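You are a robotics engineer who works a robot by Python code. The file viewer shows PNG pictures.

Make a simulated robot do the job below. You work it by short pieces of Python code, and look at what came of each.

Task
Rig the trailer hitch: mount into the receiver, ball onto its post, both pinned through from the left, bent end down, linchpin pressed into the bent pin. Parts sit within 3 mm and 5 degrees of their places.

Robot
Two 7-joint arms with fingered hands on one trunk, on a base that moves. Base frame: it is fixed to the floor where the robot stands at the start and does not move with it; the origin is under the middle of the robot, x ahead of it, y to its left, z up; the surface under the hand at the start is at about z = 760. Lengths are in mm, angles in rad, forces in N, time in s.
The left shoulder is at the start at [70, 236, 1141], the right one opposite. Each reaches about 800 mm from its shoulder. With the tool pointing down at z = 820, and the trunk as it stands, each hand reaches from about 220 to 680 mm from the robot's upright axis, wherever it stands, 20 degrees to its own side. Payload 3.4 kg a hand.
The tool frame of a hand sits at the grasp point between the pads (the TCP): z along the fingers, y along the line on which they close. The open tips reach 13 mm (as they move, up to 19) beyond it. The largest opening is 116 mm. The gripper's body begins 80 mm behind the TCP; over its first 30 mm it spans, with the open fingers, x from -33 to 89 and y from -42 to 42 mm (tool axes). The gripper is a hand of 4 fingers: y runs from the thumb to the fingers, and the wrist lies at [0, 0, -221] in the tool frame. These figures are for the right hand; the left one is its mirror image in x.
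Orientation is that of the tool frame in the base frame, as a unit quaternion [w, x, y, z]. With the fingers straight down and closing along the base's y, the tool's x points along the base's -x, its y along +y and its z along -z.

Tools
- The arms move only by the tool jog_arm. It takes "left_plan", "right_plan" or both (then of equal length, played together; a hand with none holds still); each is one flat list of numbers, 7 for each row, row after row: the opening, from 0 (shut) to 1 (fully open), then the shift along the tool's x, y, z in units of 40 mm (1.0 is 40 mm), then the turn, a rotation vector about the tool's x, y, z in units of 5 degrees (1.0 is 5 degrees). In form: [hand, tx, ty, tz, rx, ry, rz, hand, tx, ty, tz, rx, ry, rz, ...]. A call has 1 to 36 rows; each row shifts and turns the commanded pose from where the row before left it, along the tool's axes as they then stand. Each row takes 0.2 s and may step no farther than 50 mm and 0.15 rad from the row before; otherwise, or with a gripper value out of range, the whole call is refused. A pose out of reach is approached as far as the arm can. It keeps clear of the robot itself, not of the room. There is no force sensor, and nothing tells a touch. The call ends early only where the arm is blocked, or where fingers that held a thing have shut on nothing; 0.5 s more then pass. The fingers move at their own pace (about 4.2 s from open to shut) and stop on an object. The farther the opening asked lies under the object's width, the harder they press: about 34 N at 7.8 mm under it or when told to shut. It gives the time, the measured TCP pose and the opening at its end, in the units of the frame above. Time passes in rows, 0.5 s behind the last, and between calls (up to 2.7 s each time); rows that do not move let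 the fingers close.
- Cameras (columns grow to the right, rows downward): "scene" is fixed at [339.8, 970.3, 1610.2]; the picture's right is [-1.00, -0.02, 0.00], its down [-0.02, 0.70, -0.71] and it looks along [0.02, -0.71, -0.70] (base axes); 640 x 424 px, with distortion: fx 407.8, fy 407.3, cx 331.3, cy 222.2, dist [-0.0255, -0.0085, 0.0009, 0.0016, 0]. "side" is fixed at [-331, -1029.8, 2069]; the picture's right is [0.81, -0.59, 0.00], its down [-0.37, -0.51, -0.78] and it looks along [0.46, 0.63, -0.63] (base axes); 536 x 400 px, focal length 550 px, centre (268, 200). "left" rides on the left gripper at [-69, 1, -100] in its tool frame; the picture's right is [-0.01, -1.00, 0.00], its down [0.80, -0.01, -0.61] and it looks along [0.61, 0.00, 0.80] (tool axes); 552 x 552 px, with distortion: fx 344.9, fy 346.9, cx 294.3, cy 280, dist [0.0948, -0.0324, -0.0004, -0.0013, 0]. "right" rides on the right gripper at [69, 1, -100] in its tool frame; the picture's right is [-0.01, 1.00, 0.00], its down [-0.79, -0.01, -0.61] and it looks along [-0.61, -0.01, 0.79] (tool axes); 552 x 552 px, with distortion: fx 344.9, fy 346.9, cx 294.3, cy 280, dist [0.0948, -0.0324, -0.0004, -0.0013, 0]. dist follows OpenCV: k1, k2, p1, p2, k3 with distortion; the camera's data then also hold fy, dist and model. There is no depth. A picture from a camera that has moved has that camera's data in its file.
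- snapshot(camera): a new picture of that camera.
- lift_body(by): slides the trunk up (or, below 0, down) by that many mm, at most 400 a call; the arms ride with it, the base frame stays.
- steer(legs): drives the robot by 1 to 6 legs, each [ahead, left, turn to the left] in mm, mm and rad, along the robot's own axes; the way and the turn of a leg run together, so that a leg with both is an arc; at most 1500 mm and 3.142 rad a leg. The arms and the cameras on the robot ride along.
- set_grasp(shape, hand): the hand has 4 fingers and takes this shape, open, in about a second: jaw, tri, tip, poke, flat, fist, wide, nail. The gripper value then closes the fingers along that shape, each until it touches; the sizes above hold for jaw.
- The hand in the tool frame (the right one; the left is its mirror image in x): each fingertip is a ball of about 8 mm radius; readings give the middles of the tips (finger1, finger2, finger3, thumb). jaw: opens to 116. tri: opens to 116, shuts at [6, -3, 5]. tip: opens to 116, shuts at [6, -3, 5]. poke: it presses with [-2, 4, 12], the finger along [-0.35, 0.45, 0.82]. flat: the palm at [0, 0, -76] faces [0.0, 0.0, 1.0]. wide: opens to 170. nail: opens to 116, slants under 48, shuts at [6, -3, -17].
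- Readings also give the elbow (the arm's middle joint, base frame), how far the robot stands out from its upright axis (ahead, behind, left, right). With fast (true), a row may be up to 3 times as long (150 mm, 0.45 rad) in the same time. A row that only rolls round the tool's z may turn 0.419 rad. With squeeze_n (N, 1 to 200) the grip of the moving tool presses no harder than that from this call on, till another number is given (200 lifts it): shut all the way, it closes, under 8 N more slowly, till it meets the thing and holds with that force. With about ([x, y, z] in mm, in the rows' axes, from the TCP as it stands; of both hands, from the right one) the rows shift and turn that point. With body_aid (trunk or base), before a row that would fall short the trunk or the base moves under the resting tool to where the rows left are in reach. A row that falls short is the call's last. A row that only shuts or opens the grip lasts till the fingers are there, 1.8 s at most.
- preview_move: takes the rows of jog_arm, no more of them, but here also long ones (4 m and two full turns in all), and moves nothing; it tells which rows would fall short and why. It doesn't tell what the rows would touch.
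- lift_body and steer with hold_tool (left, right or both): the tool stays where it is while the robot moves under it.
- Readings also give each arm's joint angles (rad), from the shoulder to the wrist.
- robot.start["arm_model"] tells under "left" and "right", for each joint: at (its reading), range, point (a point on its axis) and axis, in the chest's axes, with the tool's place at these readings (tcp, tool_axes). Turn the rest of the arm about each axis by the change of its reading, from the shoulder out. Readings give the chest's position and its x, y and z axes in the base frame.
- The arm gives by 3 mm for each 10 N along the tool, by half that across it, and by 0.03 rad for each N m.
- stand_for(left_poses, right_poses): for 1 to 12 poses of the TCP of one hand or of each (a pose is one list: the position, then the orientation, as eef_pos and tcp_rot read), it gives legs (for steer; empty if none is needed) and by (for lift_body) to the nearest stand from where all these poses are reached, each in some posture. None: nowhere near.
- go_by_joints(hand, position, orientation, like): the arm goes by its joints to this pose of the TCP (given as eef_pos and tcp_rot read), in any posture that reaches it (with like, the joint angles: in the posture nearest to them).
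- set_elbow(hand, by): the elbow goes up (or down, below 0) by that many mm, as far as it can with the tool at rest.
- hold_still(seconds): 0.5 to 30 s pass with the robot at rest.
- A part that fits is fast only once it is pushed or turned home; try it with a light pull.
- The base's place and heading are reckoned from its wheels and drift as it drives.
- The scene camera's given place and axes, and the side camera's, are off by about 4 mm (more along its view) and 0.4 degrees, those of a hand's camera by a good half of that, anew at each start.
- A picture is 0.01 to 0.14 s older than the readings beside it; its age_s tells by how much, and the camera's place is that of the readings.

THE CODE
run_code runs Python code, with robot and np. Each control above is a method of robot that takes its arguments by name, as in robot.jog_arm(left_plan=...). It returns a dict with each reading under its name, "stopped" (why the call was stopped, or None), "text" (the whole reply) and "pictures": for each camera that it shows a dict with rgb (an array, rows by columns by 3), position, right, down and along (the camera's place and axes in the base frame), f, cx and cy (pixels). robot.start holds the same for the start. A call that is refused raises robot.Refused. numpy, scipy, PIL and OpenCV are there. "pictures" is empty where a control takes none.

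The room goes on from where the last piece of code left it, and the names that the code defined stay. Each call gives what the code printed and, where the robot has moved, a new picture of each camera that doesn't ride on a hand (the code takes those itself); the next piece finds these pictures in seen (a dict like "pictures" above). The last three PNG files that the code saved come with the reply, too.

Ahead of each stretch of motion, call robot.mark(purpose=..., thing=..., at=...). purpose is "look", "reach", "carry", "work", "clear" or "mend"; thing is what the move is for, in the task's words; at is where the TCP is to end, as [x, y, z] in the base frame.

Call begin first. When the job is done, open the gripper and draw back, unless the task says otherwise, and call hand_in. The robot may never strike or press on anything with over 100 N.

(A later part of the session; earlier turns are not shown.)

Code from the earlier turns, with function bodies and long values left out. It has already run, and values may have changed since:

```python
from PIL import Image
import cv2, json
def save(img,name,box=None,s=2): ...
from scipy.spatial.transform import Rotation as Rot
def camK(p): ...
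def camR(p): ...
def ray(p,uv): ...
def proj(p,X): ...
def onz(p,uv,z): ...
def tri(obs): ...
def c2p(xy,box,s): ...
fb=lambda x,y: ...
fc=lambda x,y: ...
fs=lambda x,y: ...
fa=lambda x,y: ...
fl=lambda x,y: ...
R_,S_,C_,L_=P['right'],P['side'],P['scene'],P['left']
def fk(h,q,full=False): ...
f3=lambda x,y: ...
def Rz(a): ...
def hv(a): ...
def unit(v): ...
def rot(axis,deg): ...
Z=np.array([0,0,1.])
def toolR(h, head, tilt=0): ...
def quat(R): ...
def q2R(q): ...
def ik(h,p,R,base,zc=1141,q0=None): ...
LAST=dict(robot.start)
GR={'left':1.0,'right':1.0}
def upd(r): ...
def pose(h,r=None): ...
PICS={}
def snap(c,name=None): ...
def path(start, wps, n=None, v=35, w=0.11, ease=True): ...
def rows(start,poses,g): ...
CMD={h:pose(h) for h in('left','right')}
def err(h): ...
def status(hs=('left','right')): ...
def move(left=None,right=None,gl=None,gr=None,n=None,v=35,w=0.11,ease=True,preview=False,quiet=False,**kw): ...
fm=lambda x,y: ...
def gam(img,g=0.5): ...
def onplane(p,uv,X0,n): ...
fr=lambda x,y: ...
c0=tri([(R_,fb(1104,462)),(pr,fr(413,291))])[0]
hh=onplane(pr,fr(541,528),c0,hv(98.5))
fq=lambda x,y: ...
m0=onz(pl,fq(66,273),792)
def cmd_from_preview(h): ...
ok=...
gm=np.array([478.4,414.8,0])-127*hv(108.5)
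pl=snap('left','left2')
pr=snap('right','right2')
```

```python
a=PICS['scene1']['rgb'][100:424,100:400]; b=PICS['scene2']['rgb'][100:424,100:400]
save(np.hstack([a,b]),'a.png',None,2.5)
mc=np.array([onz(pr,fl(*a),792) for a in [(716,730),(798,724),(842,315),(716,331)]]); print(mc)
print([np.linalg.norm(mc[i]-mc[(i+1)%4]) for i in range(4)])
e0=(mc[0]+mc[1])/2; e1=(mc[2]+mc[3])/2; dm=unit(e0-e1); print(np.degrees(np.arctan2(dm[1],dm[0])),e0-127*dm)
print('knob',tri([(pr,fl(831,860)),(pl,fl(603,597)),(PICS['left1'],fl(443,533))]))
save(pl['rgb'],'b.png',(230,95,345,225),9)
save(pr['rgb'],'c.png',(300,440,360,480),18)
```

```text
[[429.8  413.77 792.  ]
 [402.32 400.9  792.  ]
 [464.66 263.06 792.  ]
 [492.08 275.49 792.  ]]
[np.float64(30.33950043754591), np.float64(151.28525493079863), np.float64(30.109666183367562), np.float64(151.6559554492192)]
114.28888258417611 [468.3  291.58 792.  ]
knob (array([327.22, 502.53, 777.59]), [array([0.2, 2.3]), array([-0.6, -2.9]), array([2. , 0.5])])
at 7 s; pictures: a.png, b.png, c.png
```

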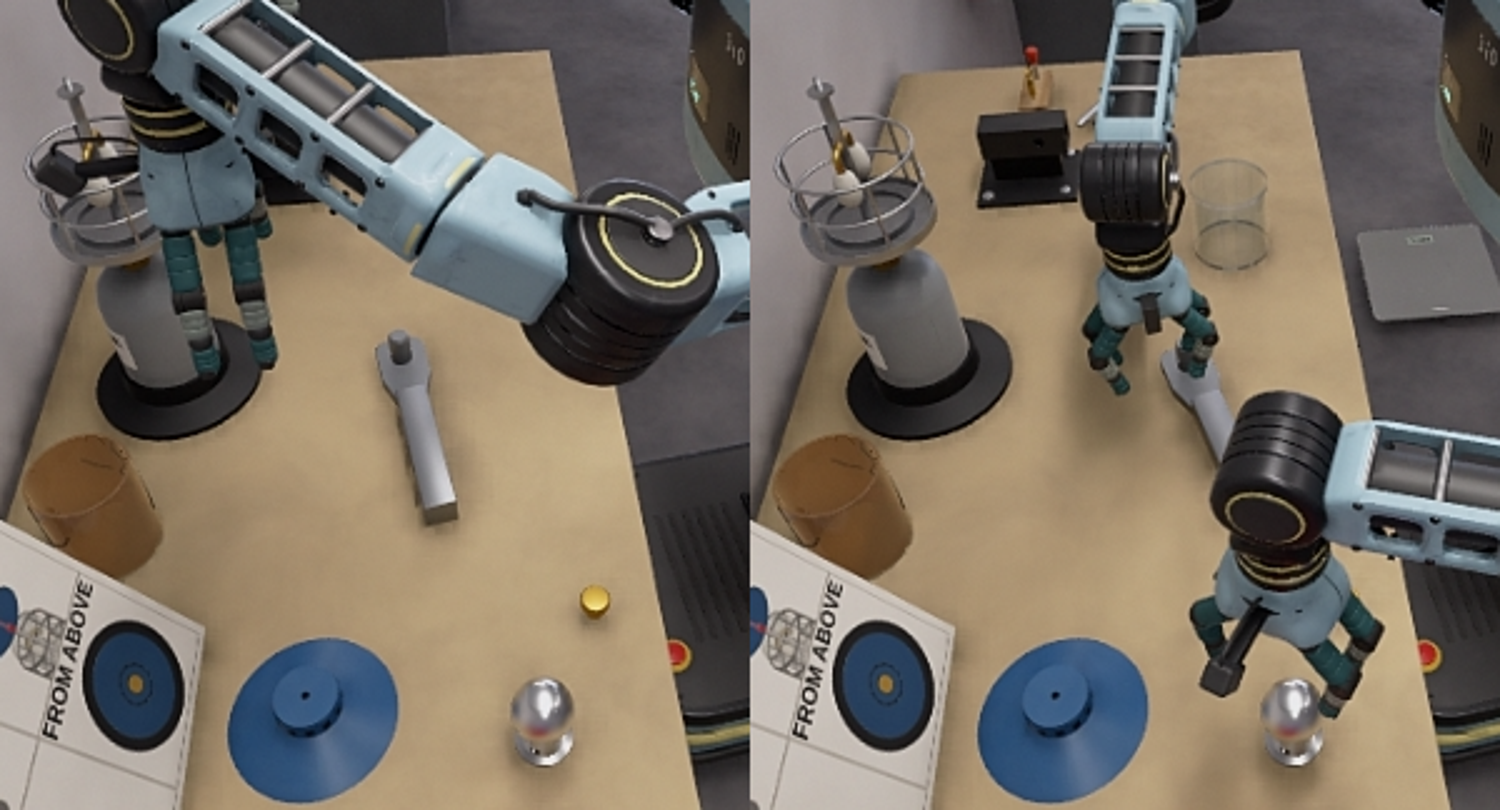

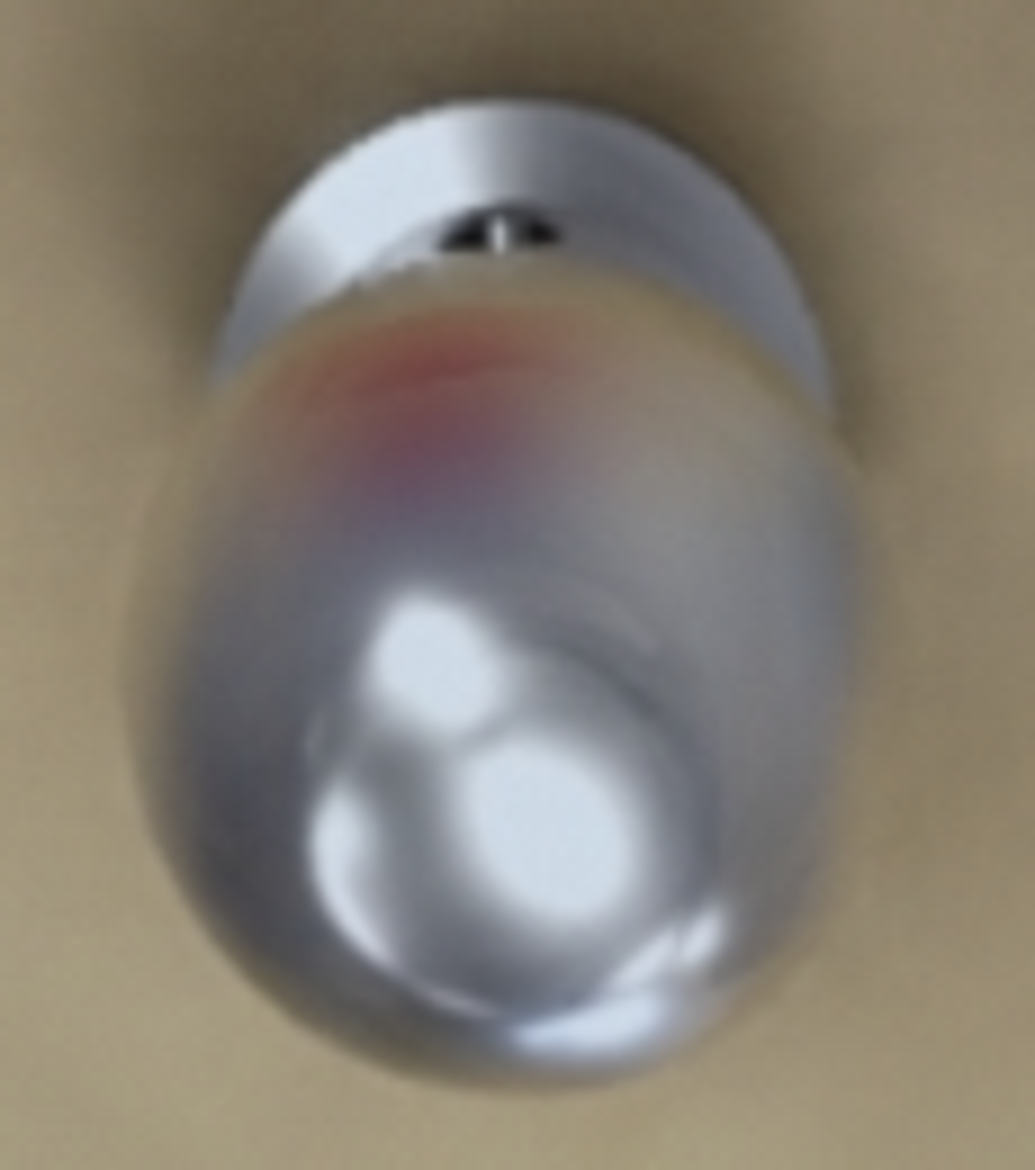

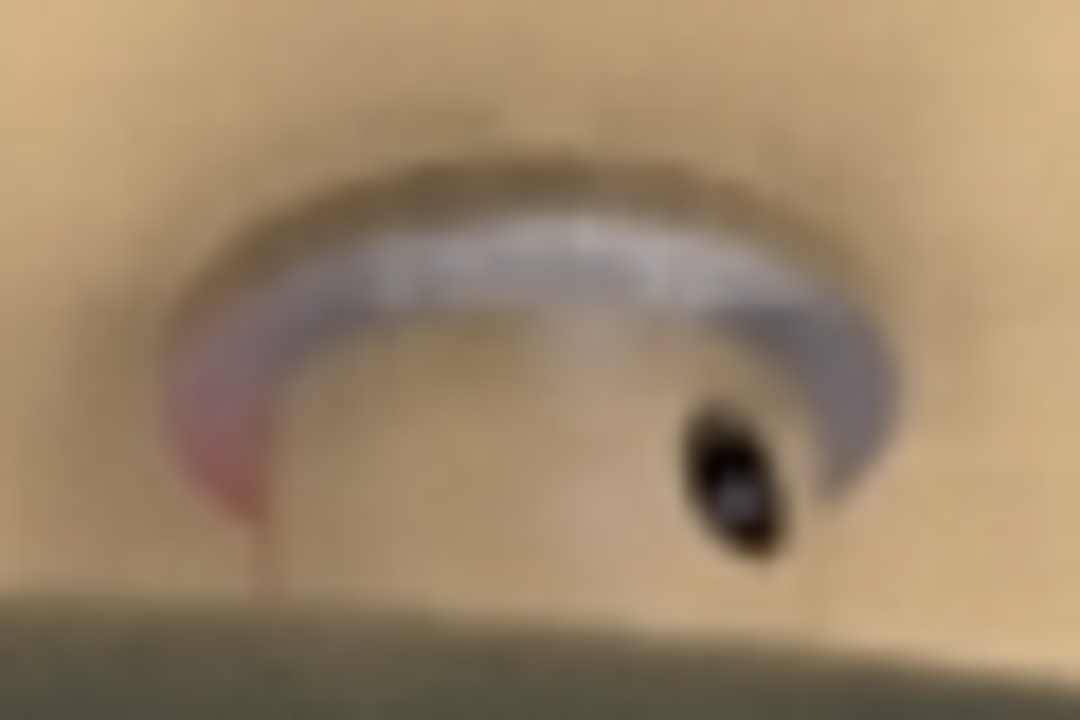

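```python
from scipy.ndimage import map_coordinates, gaussian_filter
def basis(n):
    n=unit(n); a=unit(np.cross(n,[0,0,1.]) if abs(n[2])<0.9 else np.cross(n,[1.,0,0])); return a,np.cross(n,a)
def circ(c,n,r,k=60):
    a,b=basis(n); t=np.linspace(0,2*np.pi,k); return np.array(c)+r*(np.outer(np.cos(t),a)+np.outer(np.sin(t),b))
def sph_sil(p,c,r,k=60):
    d=np.array(c)-p['position']; D=np.linalg.norm(d); return circ(c-d/D*r*r/D,d,r*np.sqrt(1-r*r/D/D),k)
def overlay(p,curves,name=None,box=None,s=2,g=1.0,col=(0,255,0)):
    img=p['rgb'] if g==1 else gam(p['rgb'],g)
    box=box or (0,0,img.shape[1],img.shape[0])
    im=Image.fromarray(img).crop(box); im=np.array(im.resize((int(im.width*s),int(im.height*s)),Image.BICUBIC))
    for c in curves:
        cc=col
        if isinstance(c,tuple): c,cc=c
        c=np.atleast_2d(c); is2=c.shape[1]==2
        uv=((c if is2 else proj(p,c))+0.5-box[:2])*s-0.5
        uv=np.clip(uv,-1e4,1e4)
        if len(uv)==1 or is2:
            for q in uv: cv2.circle(im,tuple(int(x) for x in np.round(q*16)),32,cc,-1,cv2.LINE_AA,4)
        else: cv2.polylines(im,[np.round(uv*16).astype(np.int32)],False,cc,1,cv2.LINE_AA,4)
    if name: Image.fromarray(im).save(name)
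    return im
def tipsW(p,h=None):
    h=h or p['cam']; t,R=pose(h,p['rd']); return np.array(p['rd'][h+'_fingertips'])@R.T+t
ims=[]
for n in ['right2','left2']:
    p=PICS[n]; ims.append(overlay(p,[sph_sil(p,c,8) for c in tipsW(p)],None,(90,160,490,340),4))
    t,R=pose(p['cam'],p['rd']); print(R.T@(p['position']-t)); print((R.T@camR(p)).round(4).tolist()); print(p['rd'][p['cam']+'_fingertips'])
Image.fromarray(np.vstack(ims)).save('a.png')
for n in ['right0','right1','left0','left1']:
    p=PICS[n]; t,R=pose(p['cam'],p['rd']); print(n,R.T@(p['position']-t),(R.T@camR(p)).round(4).tolist())
```

```text
[ 69.24   0.55 -99.73]
[[-0.0097, -0.7951, -0.6064], [1.0, -0.0072, -0.0066], [0.0009, -0.6064, 0.7952]]
[[18.3, 36.6, 4.6], [-19.4, 37.0, 5.5], [-19.5, -36.3, 5.4], [18.8, -37.1, 4.5]]
[-69.34   0.55 -99.96]
[[-0.01, 0.7954, 0.606], [-0.9999, -0.0076, -0.0066], [-0.0006, -0.606, 0.7955]]
[[-19.2, 44.3, 5.5], [19.2, 44.8, 4.8], [19.5, -44.3, 4.8], [-19.5, -43.5, 4.0]]
right0 [  68.4    -0.5  -100.76] [[-0.0076, -0.794, -0.6079], [1.0, -0.0054, -0.0056], [0.0012, -0.6079, 0.794]]
right1 [  69.      0.78 -100.85] [[-0.008, -0.7965, -0.6046], [1.0, -0.0065, -0.0047], [-0.0002, -0.6046, 0.7965]]
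left0 [-70.1   -0.7  -99.34] [[-0.0108, 0.7949, 0.6067], [-0.9999, -0.0086, -0.0064], [0.0001, -0.6067, 0.7949]]
left1 [-69.86   0.78 -98.48] [[-0.0089, 0.7949, 0.6066], [-1.0, -0.0062, -0.0065], [-0.0013, -0.6067, 0.795]]
at 7 s; pictures: a.png
```

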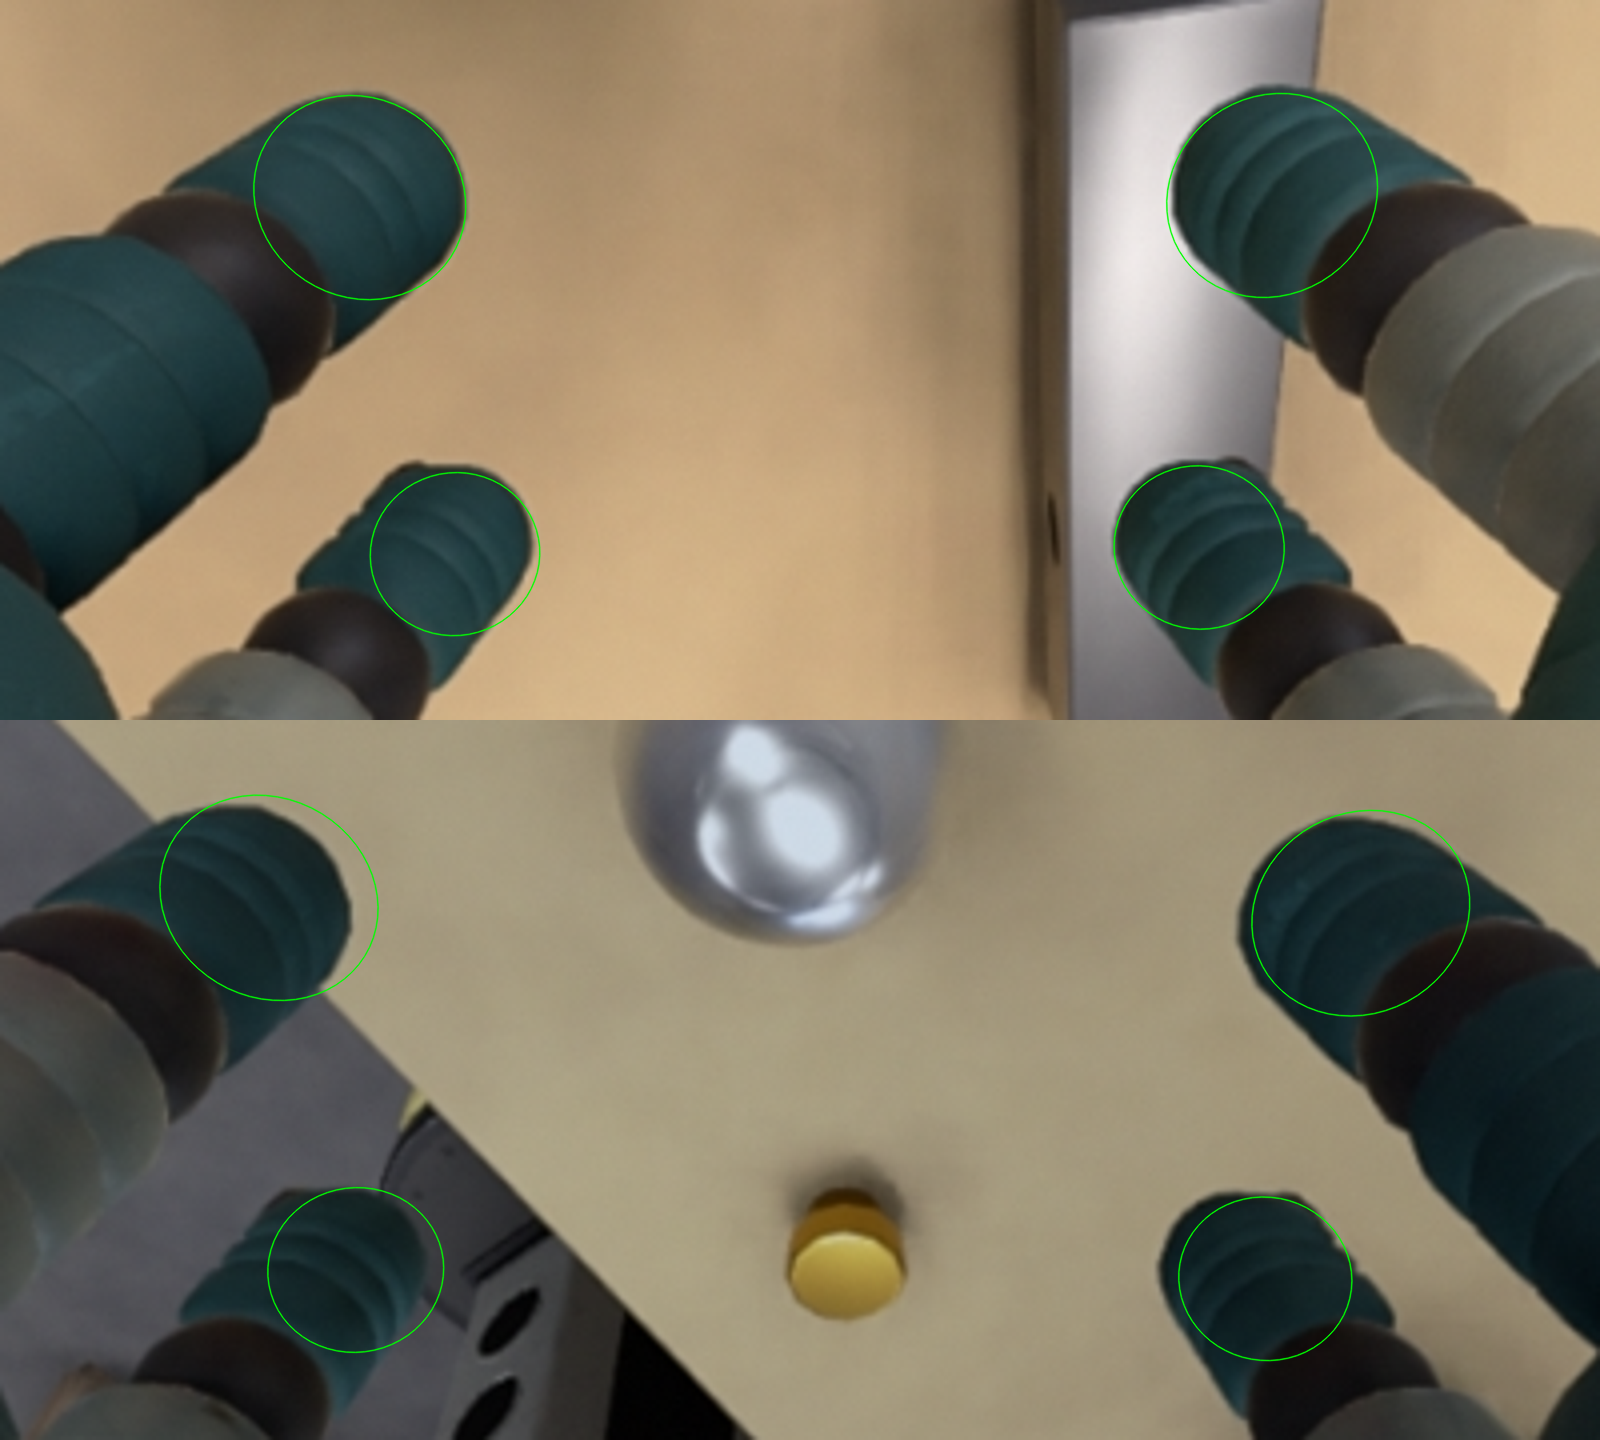

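```python
HE0={'right':(np.array([69.2,0.55,-100.0]),Rot.from_matrix([[-0.009,-0.7952,-0.6063],[1.0,-0.0068,-0.006],[0.0006,-0.6063,0.7952]]).as_matrix()),
     'left':(np.array([-69.2,0.55,-100.0]),Rot.from_matrix([[-0.009,0.7952,0.6063],[-1.0,-0.0068,-0.006],[-0.0006,-0.6063,0.7952]]).as_matrix())}
def rv(v): return cv2.Rodrigues(np.radians(np.array(v,float)))[0]
def lg(R): return np.degrees(Rot.from_matrix(R).as_rotvec())
PAR={};PRI={};OBS={}
def par(n,v,s=None):
    PAR[n]=np.array(v,float).ravel(); PRI[n]=(PAR[n].copy(),np.broadcast_to(np.array(1e3 if s is None else s,float),PAR[n].shape).copy())
class G:
    def __init__(s,d): s.d=d; s.used=set()
    def __call__(s,n): s.used.add(n); return s.d[n]
g0=lambda n:PAR[n]
def reg(n,stand):
    p=PICS[n]; p['name']=n; p['stand']=stand; p['R']=camR(p); h=p['cam']
    if h in HE0:
        t,R=pose(h,p['rd']); R2=p['R']@HE0[h][1].T
        Rm=rv(0.5*lg(R2@R.T))@R
        p['tool']=((t+p['position']-Rm@HE0[h][0])/2,Rm)
        par('v_'+n,np.zeros(6),[0.3]*3+[0.05]*3)
def toolW(g,n):
    p=PICS[n]; v=g('v_'+n); s=g('st_%d'%p['stand']); S=Rz(s[2]); c=np.array([500.,0,0])
    return S@(p['tool'][0]+v[:3]-c)+c+[s[0],s[1],0], S@rv(v[3:])@p['tool'][1]
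def camW(g,n):
    p=PICS[n]; h=p['cam']; e=g('he_'+h)
    if h in HE0:
        t,R=toolW(g,n); return t+R@(HE0[h][0]+e[:3]), R@rv(e[3:])@HE0[h][1]
    return p['position']+e[:3], rv(e[3:])@p['R']
def cal(n):
    p=dict(PICS[n]); o,R=camW(g0,n); p.update(position=o,right=R[:,0],down=R[:,1],along=R[:,2]); return p
def und(n,uv):
    K,d=camK(PICS[n]); return cv2.undistortPointsIter(np.array(uv,float).reshape(-1,1,2),K,d,None,None,(3,50,1e-9)).reshape(-1,2)*K[0,0]
def prj(n,o,R,X):
    Xc=(np.atleast_2d(X)-o)@R; return Xc[:,:2]/Xc[:,2:]*PICS[n]['f']
def obs_pt(key,n,fn,uv,sig=0.4):
    m=und(n,uv)
    def f(g):
        o,R=camW(g,n); return (prj(n,o,R,fn(g))-m).ravel()/sig
    OBS[(n,key)]=dict(f=f,sig=sig,uv=np.atleast_2d(uv),fn=lambda g,o:np.atleast_2d(fn(g)))
def obs_curve(key,n,fn,uv,sig=0.3):
    m=und(n,uv); s=sig*np.sqrt(max(1,len(m)/3))
    def f(g):
        o,R=camW(g,n); c=prj(n,o,R,fn(g,o)); a=c[:-1]; d=c[1:]-a; L2=(d*d).sum(1)+1e-12
        w=m[:,None]-a[None]; t=np.clip((w*d).sum(2)/L2,0,1); i=((w-t[...,None]*d)**2).sum(2).argmin(1)
        w=m-a[i]; return (w[:,0]*d[i,1]-w[:,1]*d[i,0])/np.sqrt(L2[i])/s
    OBS[(n,key)]=dict(f=f,sig=s,uv=np.atleast_2d(uv),fn=fn)
def solve(keys=None,free=None,it=6,verbose=True):
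    keys=list(OBS) if keys is None else keys
    deps={}
    for k in keys: g=G(PAR); OBS[k]['f'](g); deps[k]=[n for n in g.used if free is None or n in free]
    names=sorted(set(sum(deps.values(),[]))); off={}; N=0
    for n in names: off[n]=N; N+=len(PAR[n])
    for _ in range(it):
        H=np.zeros((N,N)); b=np.zeros(N)
        for n in names:
            i=np.arange(off[n],off[n]+len(PAR[n])); w=1/PRI[n][1]**2; H[i,i]+=w; b[i]+=w*(PAR[n]-PRI[n][0])
        for k in keys:
            f=OBS[k]['f']; r=f(g0); J=[]; idx=[]
            for n in deps[k]:
                for j in range(len(PAR[n])):
                    if PRI[n][1][j]<2e-4: continue
                    PAR[n][j]+=1e-3; J.append((f(g0)-r)/1e-3); PAR[n][j]-=1e-3; idx.append(off[n]+j)
            if not idx: continue
            J=np.array(J).T; rp=r*OBS[k]['sig']; c=max(0.7,2*np.median(abs(rp))); w=1/(1+(rp/c)**2)
            H[np.ix_(idx,idx)]+=J.T@(J*w[:,None]); b[idx]+=J.T@(w*r)
        dx=-np.linalg.solve(H,b)
        for n in names: PAR[n]+=dx[off[n]:off[n]+len(PAR[n])]
        if abs(dx).max()<0.01: break
    C=np.linalg.inv(H); global SD,COV
    SD={n:np.sqrt(np.diag(C))[off[n]:off[n]+len(PAR[n])] for n in names}; COV=(C,off)
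    if verbose:
        bad=[(k,round(float(np.sqrt(np.mean((OBS[k]['f'](g0)*OBS[k]['sig'])**2))),2)) for k in keys]
        print('median rms',np.median([x[1] for x in bad]),'worst',[x for x in sorted(bad,key=lambda x:-x[1])[:8] if x[1]>0.6])
def show(*ns):
    for n in ns: print(n,PAR[n],'+-',SD.get(n))
def est(fn):
    g=G(PAR); v=np.array(fn(g),float); C,off=COV; J=np.zeros((len(v),len(C)))
    for n in g.used:
        if n in off:
            for j in range(len(PAR[n])):
                PAR[n][j]+=1e-3; J[:,off[n]+j]=(np.array(fn(g0))-v)/1e-3; PAR[n][j]-=1e-3
    return v,np.sqrt(np.diag(J@C@J.T))
def find_edge(n,fn,k=3,step=2.0,rng=(0.06,0.94),mask=None,thr=2.0,gm=1.0):
    p=cal(n); c=fn(g0,p['position'])
    if len(c)==2: c=np.linspace(c[0],c[1],40)
    uv=proj(p,c); s=np.r_[0,np.cumsum(np.linalg.norm(np.diff(uv,axis=0),axis=1))]
    fr_=np.linspace(0,1,len(c)); ss=np.arange(np.interp(rng[0],fr_,s),np.interp(rng[1],fr_,s),step)
    at=lambda x:np.c_[np.interp(x,s,uv[:,0]),np.interp(x,s,uv[:,1])]
    q=at(ss); t=at(ss+0.5)-at(ss-0.5); t/=np.linalg.norm(t,axis=1)[:,None]+1e-9; nn=np.c_[-t[:,1],t[:,0]]
    key='im%g'%gm
    if key not in PICS[n]:
        from scipy.ndimage import spline_filter
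        im=255*(p['rgb']/255.)**gm; PICS[n][key]=[spline_filter(gaussian_filter(im[...,i],0.5)) for i in range(3)]
    o=np.arange(-k-0.5,k+0.51,0.25); out=[]; Hh,Ww=p['rgb'].shape[:2]
    for qi,ni,ti in zip(q,nn,t):
        if not(3<qi[0]<Ww-4 and 3<qi[1]<Hh-4): continue
        if mask is not None and not mask(qi): continue
        pts=qi+o[:,None,None]*ni+np.array([-0.8,0,0.8])[None,:,None]*ti
        pr_=np.array([map_coordinates(ch,[pts[...,1],pts[...,0]],order=3,prefilter=False).mean(1) for ch in PICS[n][key]])
        gr=np.linalg.norm(pr_[:,4:]-pr_[:,:-4],axis=0); oo=o[2:-2]
        pk=[i for i in range(1,len(gr)-1) if gr[i]>=gr[i-1] and gr[i]>gr[i+1] and gr[i]>thr]
        if not pk: continue
        i=max(pk,key=lambda i:gr[i]*np.exp(-0.5*(oo[i]/(0.7*k))**2))
        dd=0.5*(gr[i-1]-gr[i+1])/(gr[i-1]-2*gr[i]+gr[i+1]); out.append(qi+ni*(oo[i]+0.25*dd))
    return np.array(out)
def edge(key,n,fn,sig=0.3,**kw):
    uv=find_edge(n,fn,**kw)
    if len(uv)>=2: obs_curve(key,n,fn,uv,sig)
    else: OBS.pop((n,key),None)
def ssil(o,c,r,k=60):
    d=np.array(c)-o; D=np.linalg.norm(d); return circ(c-d/D*r*r/D,d,r*np.sqrt(1-r*r/D/D),k)
def csil(o,a,b,r,side):
    ax=unit(b-a); d=a-o; d=d-ax*(d@ax); D=np.linalg.norm(d); e=-d/D*r*r/D+side*np.cross(ax,d/D)*r*np.sqrt(max(1e-6,1-r*r/D/D)); return np.array([a+e,b+e])
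def view(n,name=None,box=None,s=2,g=1.0,extra=()):
    p=cal(n); cs=list(extra)
    for k,ob in OBS.items():
        if k[0]==n: cs+=[ob['fn'](g0,p['position']) if len(ob['fn'](g0,p['position']))!=2 else np.linspace(*ob['fn'](g0,p['position']),20),(ob['uv'],(255,0,0))]
    return overlay(p,cs,name,box,s,g)
def notfinger(n,d=5):
    im=PICS[n]['rgb'].astype(int); m=((im[...,1]-im[...,0]>8)&(im[...,1]>im[...,0]*1.25)).astype(np.uint8)
    m=cv2.morphologyEx(m,cv2.MORPH_OPEN,np.ones((5,5))); m=cv2.dilate(m,np.ones((2*d+1,2*d+1)))
    return lambda q:not m[int(q[1]),int(q[0])]
for h in ['left','right']: par('he_'+h,np.zeros(6),[1.5]*3+[0.2]*3)
for h in ['scene','side']: par('he_'+h,np.zeros(6),[4]*3+[0.4]*3)
par('st_0',[0,0,0],[2,2,0.25]); par('st_1',[0,0,0],1e-4)
for n in PICS: reg(n,0 if n.endswith('0') else 1)
par('tipr',[8.0],0.2)
def add_tips(n,k=6):
    h=PICS[n]['cam']; T=np.array(PICS[n]['rd'][h+'_fingertips']); w=abs(T[:,1]).mean()
    for i,t in enumerate(T):
        c=np.array([19*np.sign(t[0]),w*np.sign(t[1]),5.0])
        def fn(g,o,c=c):
            t_,R=toolW(g,n); C=t_+R@c; r=g('tipr')[0]; d=C-o; D=np.linalg.norm(d); d=d/D
            a=R@unit([0,-np.sign(c[1])*0.9,1]); a=unit(a-d*(a@d)); b=np.cross(d,a); th=np.linspace(-0.95,0.95,20)
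            return C-d*r*r/D+r*np.sqrt(1-r*r/D/D)*(np.outer(np.cos(th),a)+np.outer(np.sin(th),b))
        edge('tip%d'%i,n,fn,sig=0.7,k=k,step=3)
for n in ['left0','left2','right0','right2']: add_tips(n,7)
solve(); show('he_left','he_right','tipr')
Image.fromarray(np.vstack([view('right2',None,(90,160,490,340),3),view('left2',None,(90,160,490,340),3)])).save('a.png')
```

```text
median rms 1.02 worst [(('left0', 'tip1'), 4.37), (('left2', 'tip0'), 3.37), (('right0', 'tip3'), 3.37), (('left2', 'tip1'), 2.49), (('left2', 'tip2'), 1.48), (('left0', 'tip0'), 1.26), (('left0', 'tip3'), 1.21), (('right2', 'tip3'), 1.11)]
he_left [-1.24 -2.46 -0.35 -0.3   0.29  0.19] +- [0.36 0.42 0.41 0.15 0.17 0.11]
he_right [ 0.89  0.24 -1.54  0.15 -0.1   0.04] +- [0.36 0.4  0.42 0.15 0.17 0.11]
tipr [7.51] +- [0.11]
at 7 s; pictures: a.png
```

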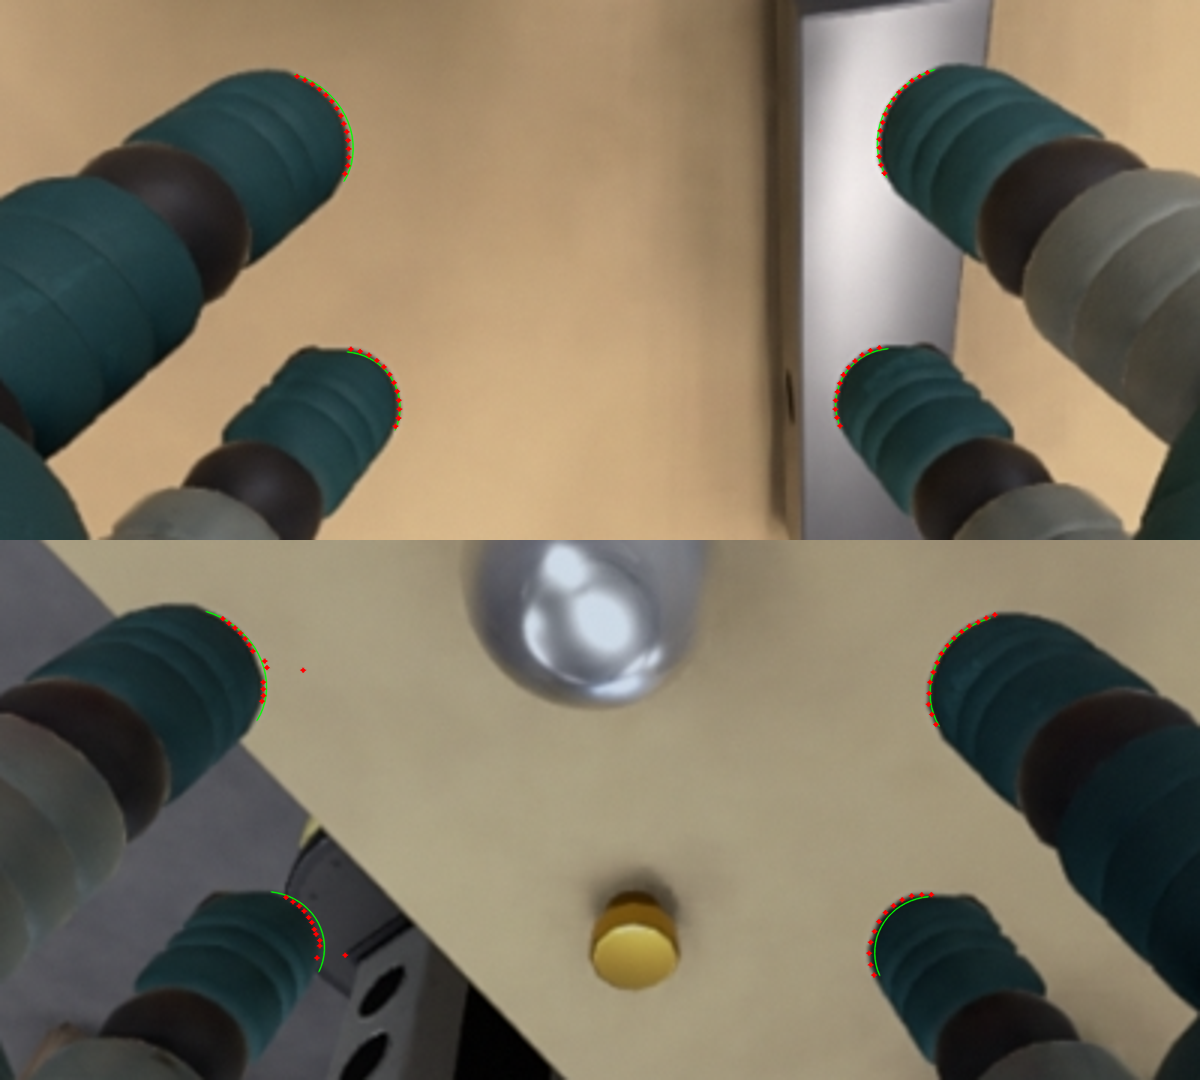

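```python
for k in list(OBS):
    if k[1].startswith('tip'):
        uv=find_edge(k[0],OBS[k]['fn'],k=3,step=3); obs_curve(k[1],k[0],OBS[k]['fn'],uv,1.5)
def frame(g,n):
    v=g(n); return v[:3], Rz(v[5])@rv([v[3],v[4],0])
def loc(F,f):
    def fn(g,o=None):
        t,R=F(g); return np.atleast_2d(np.array(f(g),float))@R.T+t
    return fn
par('table',[412,-473,760,0,0,8.5],[50,50,3,1e-4,1e-4,5]); par('tabw',[610],50)
FT=lambda g:frame(g,'table')
par('rec',[695.6,-131,840,0,0,8.5],[50,50,50,1e-4,1e-4,5]); par('recd',[20.3,16.3,107,33.5,6.6],[2,2,10,5,2])
FR=lambda g:frame(g,'rec')
def rec_edges(F=FR):
    E={}; d=lambda g:g('recd')
    for nm,a,b in [('T',(-1,1),(1,1)),('B',(-1,-1),(1,-1)),('L',(1,-1),(1,1)),('R',(-1,-1),(-1,1))]:
        E['o'+nm]=loc(F,lambda g,a=a,b=b:[[0,a[0]*d(g)[0],a[1]*d(g)[0]],[0,b[0]*d(g)[0],b[1]*d(g)[0]]])
        E['i'+nm]=loc(F,lambda g,a=a,b=b:[[0,a[0]*d(g)[1],a[1]*d(g)[1]],[0,b[0]*d(g)[1],b[1]*d(g)[1]]])
        E['f'+nm]=loc(F,lambda g,a=a,b=b:[[d(g)[2],a[0]*d(g)[0],a[1]*d(g)[0]],[d(g)[2],b[0]*d(g)[0],b[1]*d(g)[0]]])
    for nm,a in [('TL',(1,1)),('TR',(-1,1)),('BL',(1,-1)),('BR',(-1,-1))]:
        E[nm]=loc(F,lambda g,a=a:[[0,a[0]*d(g)[0],a[1]*d(g)[0]],[d(g)[2],a[0]*d(g)[0],a[1]*d(g)[0]]])
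    for nm,s in [('hL',1),('hR',-1)]:
        E[nm]=loc(F,lambda g,s=s:circ([d(g)[3],s*d(g)[0],0],[0,1,0],d(g)[4]))
    return E
RE=rec_edges()
# half width, shank length, hole x, hole r, tongue z, post x, post r, post top z, post top r, tongue half width, post hole z, post hole r
par('md',[15.5,153,59.5,6.6,-2,212,11,35,9.5,29,14,4],[2,10,5,2,5,10,3,10,3,5,5,2])
def mount_edges(F):
    E={}; d=lambda g:g('md')
    for nm,a,b in [('T',(-1,1),(1,1)),('B',(-1,-1),(1,-1)),('L',(1,-1),(1,1)),('R',(-1,-1),(-1,1))]:
        E['e'+nm]=loc(F,lambda g,a=a,b=b:[[0,a[0]*d(g)[0],a[1]*d(g)[0]],[0,b[0]*d(g)[0],b[1]*d(g)[0]]])
    E['sT']=loc(F,lambda g:[[-d(g)[1],-d(g)[0],d(g)[0]],[-d(g)[1],d(g)[0],d(g)[0]]])
    E['sB']=loc(F,lambda g:[[-d(g)[1],-d(g)[0],d(g)[4]],[-d(g)[1],d(g)[0],d(g)[4]]])
    for nm,a in [('TL',(1,1)),('TR',(-1,1)),('BL',(1,-1)),('BR',(-1,-1))]:
        E[nm]=loc(F,lambda g,a=a:[[0,a[0]*d(g)[0],a[1]*d(g)[0]],[-d(g)[1],a[0]*d(g)[0],a[1]*d(g)[0]]])
    for nm,s in [('hL',1),('hR',-1)]:
        E[nm]=loc(F,lambda g,s=s:circ([-d(g)[2],s*d(g)[0],0],[0,1,0],d(g)[3]))
    E['pT']=loc(F,lambda g:circ([-d(g)[5],0,d(g)[7]],Z,d(g)[8]))
    E['pB']=loc(F,lambda g:circ([-d(g)[5],0,d(g)[4]],Z,d(g)[6]))
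    ax=loc(F,lambda g:[[-d(g)[5],0,d(g)[4]],[-d(g)[5],0,d(g)[7]-2]])
    for s in (1,-1): E['p%+d'%s]=lambda g,o,s=s:csil(o,*ax(g),d(g)[6],s)
    return E
def ontable(n):
    def F(g):
        v=g(n); return np.array([v[0],v[1],g('table')[2]+g('md')[0]]),Rz(v[2])
    return F
par('m0',[478,415,108.5]); par('m1',[416,407.3,114.3])
M0=mount_edges(ontable('m0')); M1=mount_edges(ontable('m1'))
def point(nm,obs,sig=0.4):
    if nm not in PAR: par(nm,tri([(cal(n),uv) for n,uv in obs])[0])
    for n,uv in obs: obs_pt(nm,n,lambda g:g(nm),uv,sig)
point('bNL',[('right0',fb(1145,297)),('side0',fs(184,436)),('scene0',fc(409,566)),('right1',fr(799,281))])
point('bNR',[('right0',fb(816,343)),('side0',fs(341,535)),('scene0',fc(428,445))])
point('bFR',[('right0',fb(862,644)),('side0',fs(485,418))])
point('bFL',[('right0',fb(1158,609)),('scene0',fc(163,583)),('right1',fr(899,881))])
point('knob',[('right2',fl(831,861)),('left2',fl(603,597.5)),('left1',fl(443,533)),('scene0',fa(648,745))],0.5)
point('redtop',[('right0',fb(170,738)),('side0',fs(806,581)),('scene0',fc(300,119))],0.5)
for n,key,sg,uv in [('right0','nl',(0,1),fb(1104,462)),('right0','nr',(0,-1),fb(914,482)),('right0','fl',(1,1),fb(1124,822)),('right0','fr',(1,-1),fb(959,841)),('right1','nl',(0,1),fr(413,291)),('right1','nr',(0,-1),fr(72,240)),
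   ('side0','fl',(1,1),fs(391,205)),('side0','fr',(1,-1),fs(470,252)),('side0','nl',(0,1),fs(226,328)),('scene0','fl',(1,1),fc(128,383)),('scene0','fr',(1,-1),fc(137,329))]:
    obs_pt('rc'+key,n,loc(FR,lambda g,sg=sg:[sg[0]*g('recd')[2],sg[1]*g('recd')[0],g('recd')[0]]),uv,0.6)
for n,m,uvs in [('left0','m0',[fm(66,603),fm(168,762),fm(878,516),fm(806,342)]),('left1','m0',[fq(66,273),fq(72,436),fq(906,386),fq(933,224)]),('right2','m1',[fl(716,730),fl(798,724),fl(842,315),fl(716,331)]),('scene0','m0',[fa(239,529),fa(316,511)])]:
    for i,(uv,sg) in enumerate(zip(uvs,[(0,-1),(0,1),(1,1),(1,-1)])):
        obs_pt('mc%d'%i,n,loc(ontable(m),lambda g,sg=sg:[-sg[0]*g('md')[1],sg[1]*g('md')[0],g('md')[0]]),uv,0.6)
TF=loc(FT,lambda g:[[0,0,0],[0,1300,0]]); TRr=loc(FT,lambda g:[[0,0,0],[600,0,0]])
def tseg(a,b): return loc(FT,lambda g:[[a[0],a[1],0],[b[0],b[1],0]])
obs_curve('tf','left0',tseg((0,400),(0,1000)),[fl(190,560),fl(560,517),fl(940,473)],0.5)
obs_curve('tf','left1',tseg((0,650),(0,1150)),[fl(280,561),fl(560,585),fl(870,616)],0.5)
obs_curve('tf','left2',tseg((0,800),(0,1200)),[fl(0,107),fl(250,366),fl(570,694),fl(820,956)],0.5)
obs_curve('tr','right0',tseg((30,0),(600,0)),[fl(42,5),fl(220,355),fl(400,706)],0.5)
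solve(); show('he_left','he_right','table','rec','recd','md','m1','st_0')
def edges(n,E,keys,pre,**kw):
    for k in keys.split(): edge(pre+k,n,E[k],**kw)
for n,key in [('left0','tf'),('left1','tf'),('left2','tf'),('right0','tr')]: edge(key,n,OBS[(n,key)]['fn'],k=3,step=8,mask=notfinger(n,12))
edge('tf','scene2',tseg((0,20),(0,650)),k=4,step=5); edge('tr','scene2',tseg((10,0),(200,0)),k=4,step=5)
edges('right0',RE,'oT TL TR fT iT iL iR','r',k=1.5,gm=0.5)
edges('right1',RE,'oT oL iT iL iB hL','r',k=1.5,gm=0.5); edges('right1',RE,'TL TR BL','r',k=1.5,gm=0.5,rng=(0.05,0.8))
edges('left0',M0,'eT sT TL TR','m',k=2); edges('left1',M0,'eT TL TR','m',k=2); edges('right2',M1,'eT sT sB TL TR','m',k=3,mask=notfinger('right2',12))
obs_pt('mh','left1',loc(ontable('m0'),lambda g:[-g('md')[2],-g('md')[0],0]),fq(387,219),0.3)
obs_pt('mh','right2',loc(ontable('m1'),lambda g:[-g('md')[2],-g('md')[0],0]),c2p((1054,529),(90,160),4),0.3)
for n,uv in [('left0',fm(1144,343)),('scene0',fa(177,116))]: obs_pt('pt',n,loc(ontable('m0'),lambda g:[-g('md')[5],0,g('md')[7]]),uv,0.5)
obs_curve('mpT','right2',M1['pT'],[fl(767,5),fl(775,45),fl(806,66),fl(850,48),fl(877,3)],0.5)
solve()
edges('left0',M0,'pT','m',k=1.5); edges('right2',M1,'pT','m',k=2)
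solve(); show('he_left','he_right','he_scene','table','rec','recd','md','m1','st_0')
view('right2','a.png',(280,0,500,400),3); view('right1','b.png',(25,50,180,205),6,0.5)
```

```text
median rms 0.225 worst [(('left0', 'tip1'), 1.89), (('left2', 'tip2'), 1.56), (('left0', 'tip0'), 1.43), (('right2', 'tip3'), 1.16), (('left0', 'tip2'), 0.9), (('left0', 'tip3'), 0.85), (('right2', 'tip0'), 0.85), (('left2', 'tip0'), 0.74)]
he_left [ 0.18 -1.17  0.92  0.16 -0.   -0.2 ] +- [0.44 0.35 0.5  0.12 0.11 0.11]
he_right [ 0.65  0.17 -0.03  0.06 -0.35  0.09] +- [0.43 0.37 0.53 0.14 0.14 0.1 ]
table [ 411.24 -474.78  760.07    0.      0.      8.24] +- [2.63 2.2  1.35 0.   0.   0.14]
rec [ 698.05 -133.61  836.22    0.      0.      7.69] +- [1.14 1.24 1.87 0.   0.   0.38]
recd [ 20.86  16.3  109.32  33.5    6.6 ] +- [0.3  2.   1.02 5.   2.  ]
md [ 15.31 154.45  59.5    6.6   -2.   212.    11.    35.     9.5   29.    14.     4.  ] +- [ 0.16  0.72  5.    2.    5.   10.    3.   10.    3.    5.    5.    2.  ]
m1 [414.06 410.99 114.3 ] +- [0.8  1.   0.18]
st_0 [-0.46 -1.69 -0.25] +- [0.81 0.93 0.1 ]
median rms 0.19 worst [(('left0', 'tip1'), 1.92), (('left2', 'tip2'), 1.55), (('left0', 'tip0'), 1.29), (('right2', 'tip3'), 1.26), (('left0', 'tip3'), 0.92), (('left0', 'tip2'), 0.88), (('left1', 'mTL'), 0.85), (('right2', 'tip0'), 0.77)]
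median rms 0.185 worst [(('left0', 'tip1'), 1.95), (('left2', 'tip2'), 1.56), (('left0', 'tip0'), 1.32), (('right2', 'tip3'), 1.28), (('left0', 'tip3'), 0.91), (('left1', 'mTL'), 0.85), (('left0', 'tip2'), 0.83), (('right2', 'tip0'), 0.8)]
he_left [ 0.24 -1.02  1.05  0.26  0.03 -0.14] +- [0.39 0.33 0.49 0.11 0.08 0.1 ]
he_right [ 0.48  0.04 -0.07  0.04 -0.27  0.01] +- [0.42 0.35 0.49 0.12 0.1  0.1 ]
he_scene [ 1.03 -1.17 -2.57  0.13  0.41 -0.32] +- [2.73 1.71 3.19 0.11 0.18 0.1 ]
table [ 408.04 -476.15  760.07    0.      0.      8.04] +- [1.56 1.86 1.01 0.   0.   0.09]
rec [ 697.86 -133.87  835.95    0.      0.      8.01] +- [0.9  1.03 1.35 0.   0.   0.16]
recd [ 20.92  15.91 109.51  34.64   6.31] +- [0.1  0.16 0.52 0.45 0.32]
md [ 15.4  154.62  59.95   6.6   -4.65 214.69  11.    32.55   9.11  29.    14.     4.  ] +- [0.08 0.46 0.3  2.   0.4  0.65 3.   0.84 0.12 5.   5.   2.  ]
m1 [413.77 410.71 114.44] +- [0.58 0.73 0.13]
st_0 [-0.5  -2.05 -0.24] +- [0.65 0.8  0.08]
at 7 s; pictures: a.png, b.png
```

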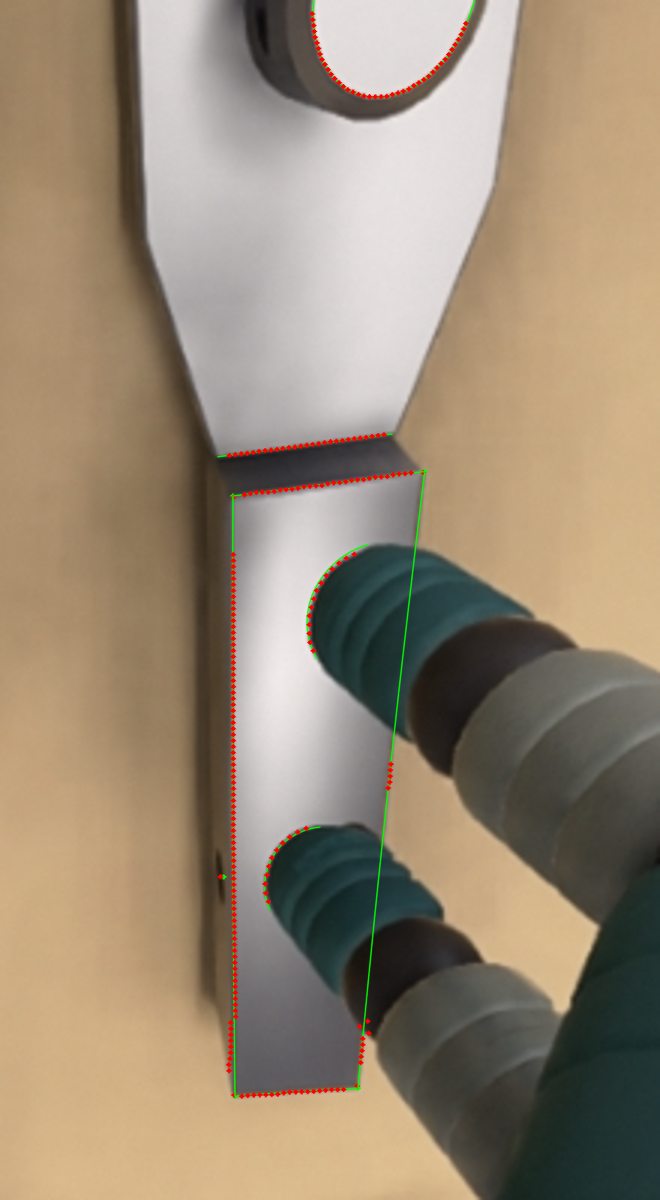

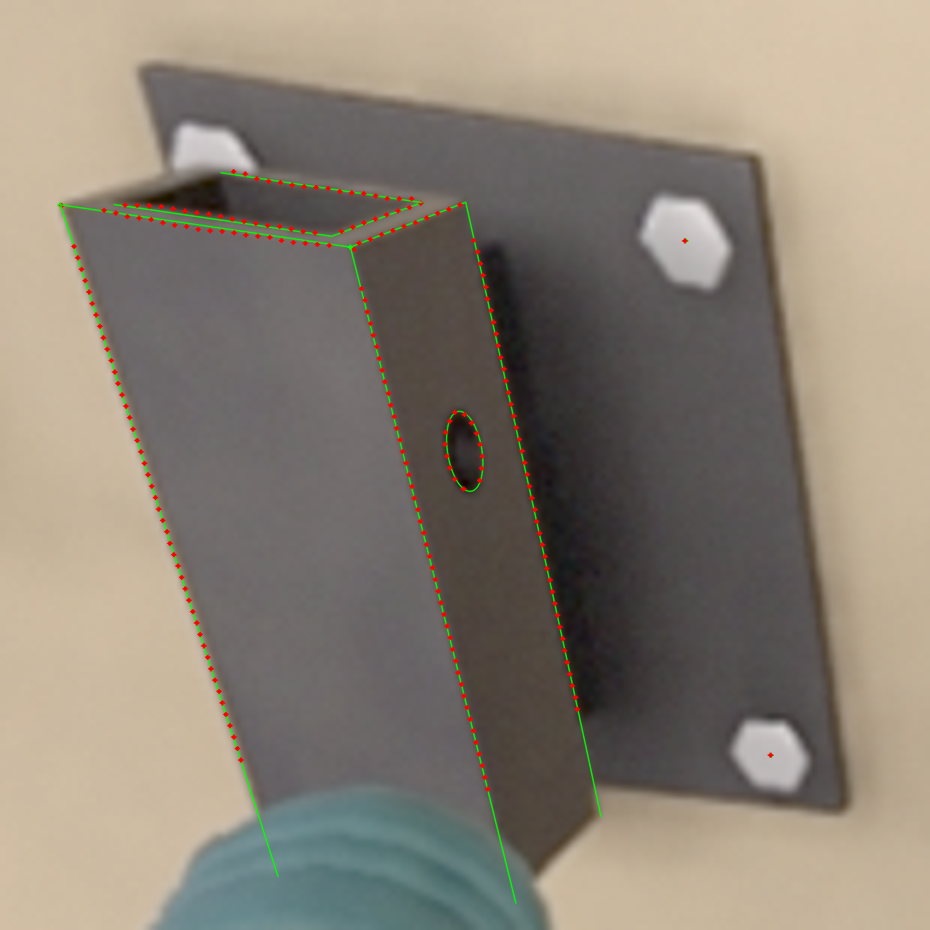

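```python
# flange r, flange rim z, neck r, sphere z, sphere r, hole z, hole r, neck foot z
par('bd',[23,3,16,60,25,19,4.5,5],[3,1,3,8,3,4,1,2]); par('b0',[374,622,65-90])
def FB0(g): v=g('b0'); return np.array([v[0],v[1],g('table')[2]]),Rz(v[2])
def cylhole(R,z,r,s,x0=0):
    t=np.linspace(0,2*np.pi,48); x=r*np.cos(t); return np.c_[x+x0,s*np.sqrt(R*R-x*x),z+r*np.sin(t)]
def ball_edges(F):
    d=lambda g:g('bd'); E={}
    E['fl']=loc(F,lambda g:circ([0,0,d(g)[1]],Z,d(g)[0])); E['fl0']=loc(F,lambda g:circ([0,0,0],Z,d(g)[0]))
    E['nf']=loc(F,lambda g:circ([0,0,d(g)[7]],Z,d(g)[2]))
    c=loc(F,lambda g:[0,0,d(g)[3]]); E['sp']=lambda g,o:ssil(o,c(g)[0],d(g)[4])
    ax=loc(F,lambda g:[[0,0,5],[0,0,40]])
    for s in (1,-1):
        E['n%+d'%s]=lambda g,o,s=s:csil(o,*ax(g),d(g)[2],s)
        E['h'+'LR'[s<0]]=loc(F,lambda g,s=s:cylhole(d(g)[2],d(g)[5],d(g)[6],s))
    return E
B0=ball_edges(FB0)
u=lambda pts,box,s:[c2p(p,box,s) for p in pts]
obs_curve('bfl','left2',B0['fl'],u([(222,350),(270,230),(380,130),(520,100),(660,135),(770,235),(828,370)],(230,95),9),0.4)
obs_curve('bsp','left2',B0['sp'],u([(120,650),(150,820),(260,990),(400,1078),(560,1096),(720,1020),(830,860),(872,620),(200,420)],(230,95),9),0.7)
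obs_curve('bfl','left1',B0['fl'],u([(312,260),(350,190),(450,152),(580,185),(700,280),(742,400),(700,495)],(100,190),12),0.4)
obs_curve('bsp','left1',B0['sp'],u([(100,520),(140,660),(250,765),(390,797),(540,735),(620,580),(170,395)],(100,190),12),0.6)
obs_curve('bnf','left1',B0['nf'],u([(400,245),(490,218),(600,262),(672,360),(655,440)],(100,190),12),0.5)
obs_curve('bfl0','right2',B0['fl0'],u([(185,310),(300,205),(540,152),(760,205),(870,300)],(300,440),18),0.5)
obs_curve('bfl','right2',B0['fl'],u([(162,400),(200,495),(902,390),(870,470)],(300,440),18),0.4)
obs_curve('bhR','right2',B0['hR'],u([(683,440),(712,402),(762,440),(788,520),(760,560),(706,525)],(300,440),18),0.3)
obs_curve('bhL','left2',B0['hL'],u([(440,243),(465,213),(502,204),(540,212),(564,238)],(230,95),9),0.4)
obs_curve('bsp','scene0',B0['sp'],u([(187,430),(260,245),(445,165),(630,250),(698,430)],(295,362),20),0.5)
solve(); show('bd','b0','he_left','he_right','m1','table')
Image.fromarray(np.hstack([view('left2',None,(230,95,345,225),6),view('left1',None,(100,190,165,255),12)])).save('a.png'); view('right2','b.png',(300,440,360,480),18,extra=[B0[k](g0,cal('right2')['position']) for k in('n+1','n-1')])
```

```text
median rms 0.195 worst [(('left0', 'tip1'), 2.01), (('left2', 'tip2'), 1.57), (('left2', 'bsp'), 1.5), (('right2', 'tip3'), 1.34), (('left0', 'tip0'), 1.29), (('left0', 'tip3'), 0.86), (('left1', 'mTL'), 0.85), (('right2', 'tip0'), 0.84)]
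bd [24.    3.33 18.16 54.22 24.89 13.89  4.62  6.73] +- [0.18 0.53 0.29 1.18 0.33 0.51 0.2  1.14]
b0 [371.18 618.41 -21.62] +- [0.42 0.45 1.04]
he_left [ 0.24 -0.93  1.13  0.29  0.03 -0.17] +- [0.37 0.27 0.44 0.09 0.08 0.08]
he_right [ 0.44  0.13  0.05  0.08 -0.3   0.02] +- [0.41 0.33 0.46 0.12 0.09 0.08]
m1 [413.79 410.94 114.43] +- [0.43 0.56 0.12]
table [ 408.3  -476.67  759.96    0.      0.      8.05] +- [1.49 1.62 0.83 0.   0.   0.09]
at 7 s; pictures: a.png, b.png
```

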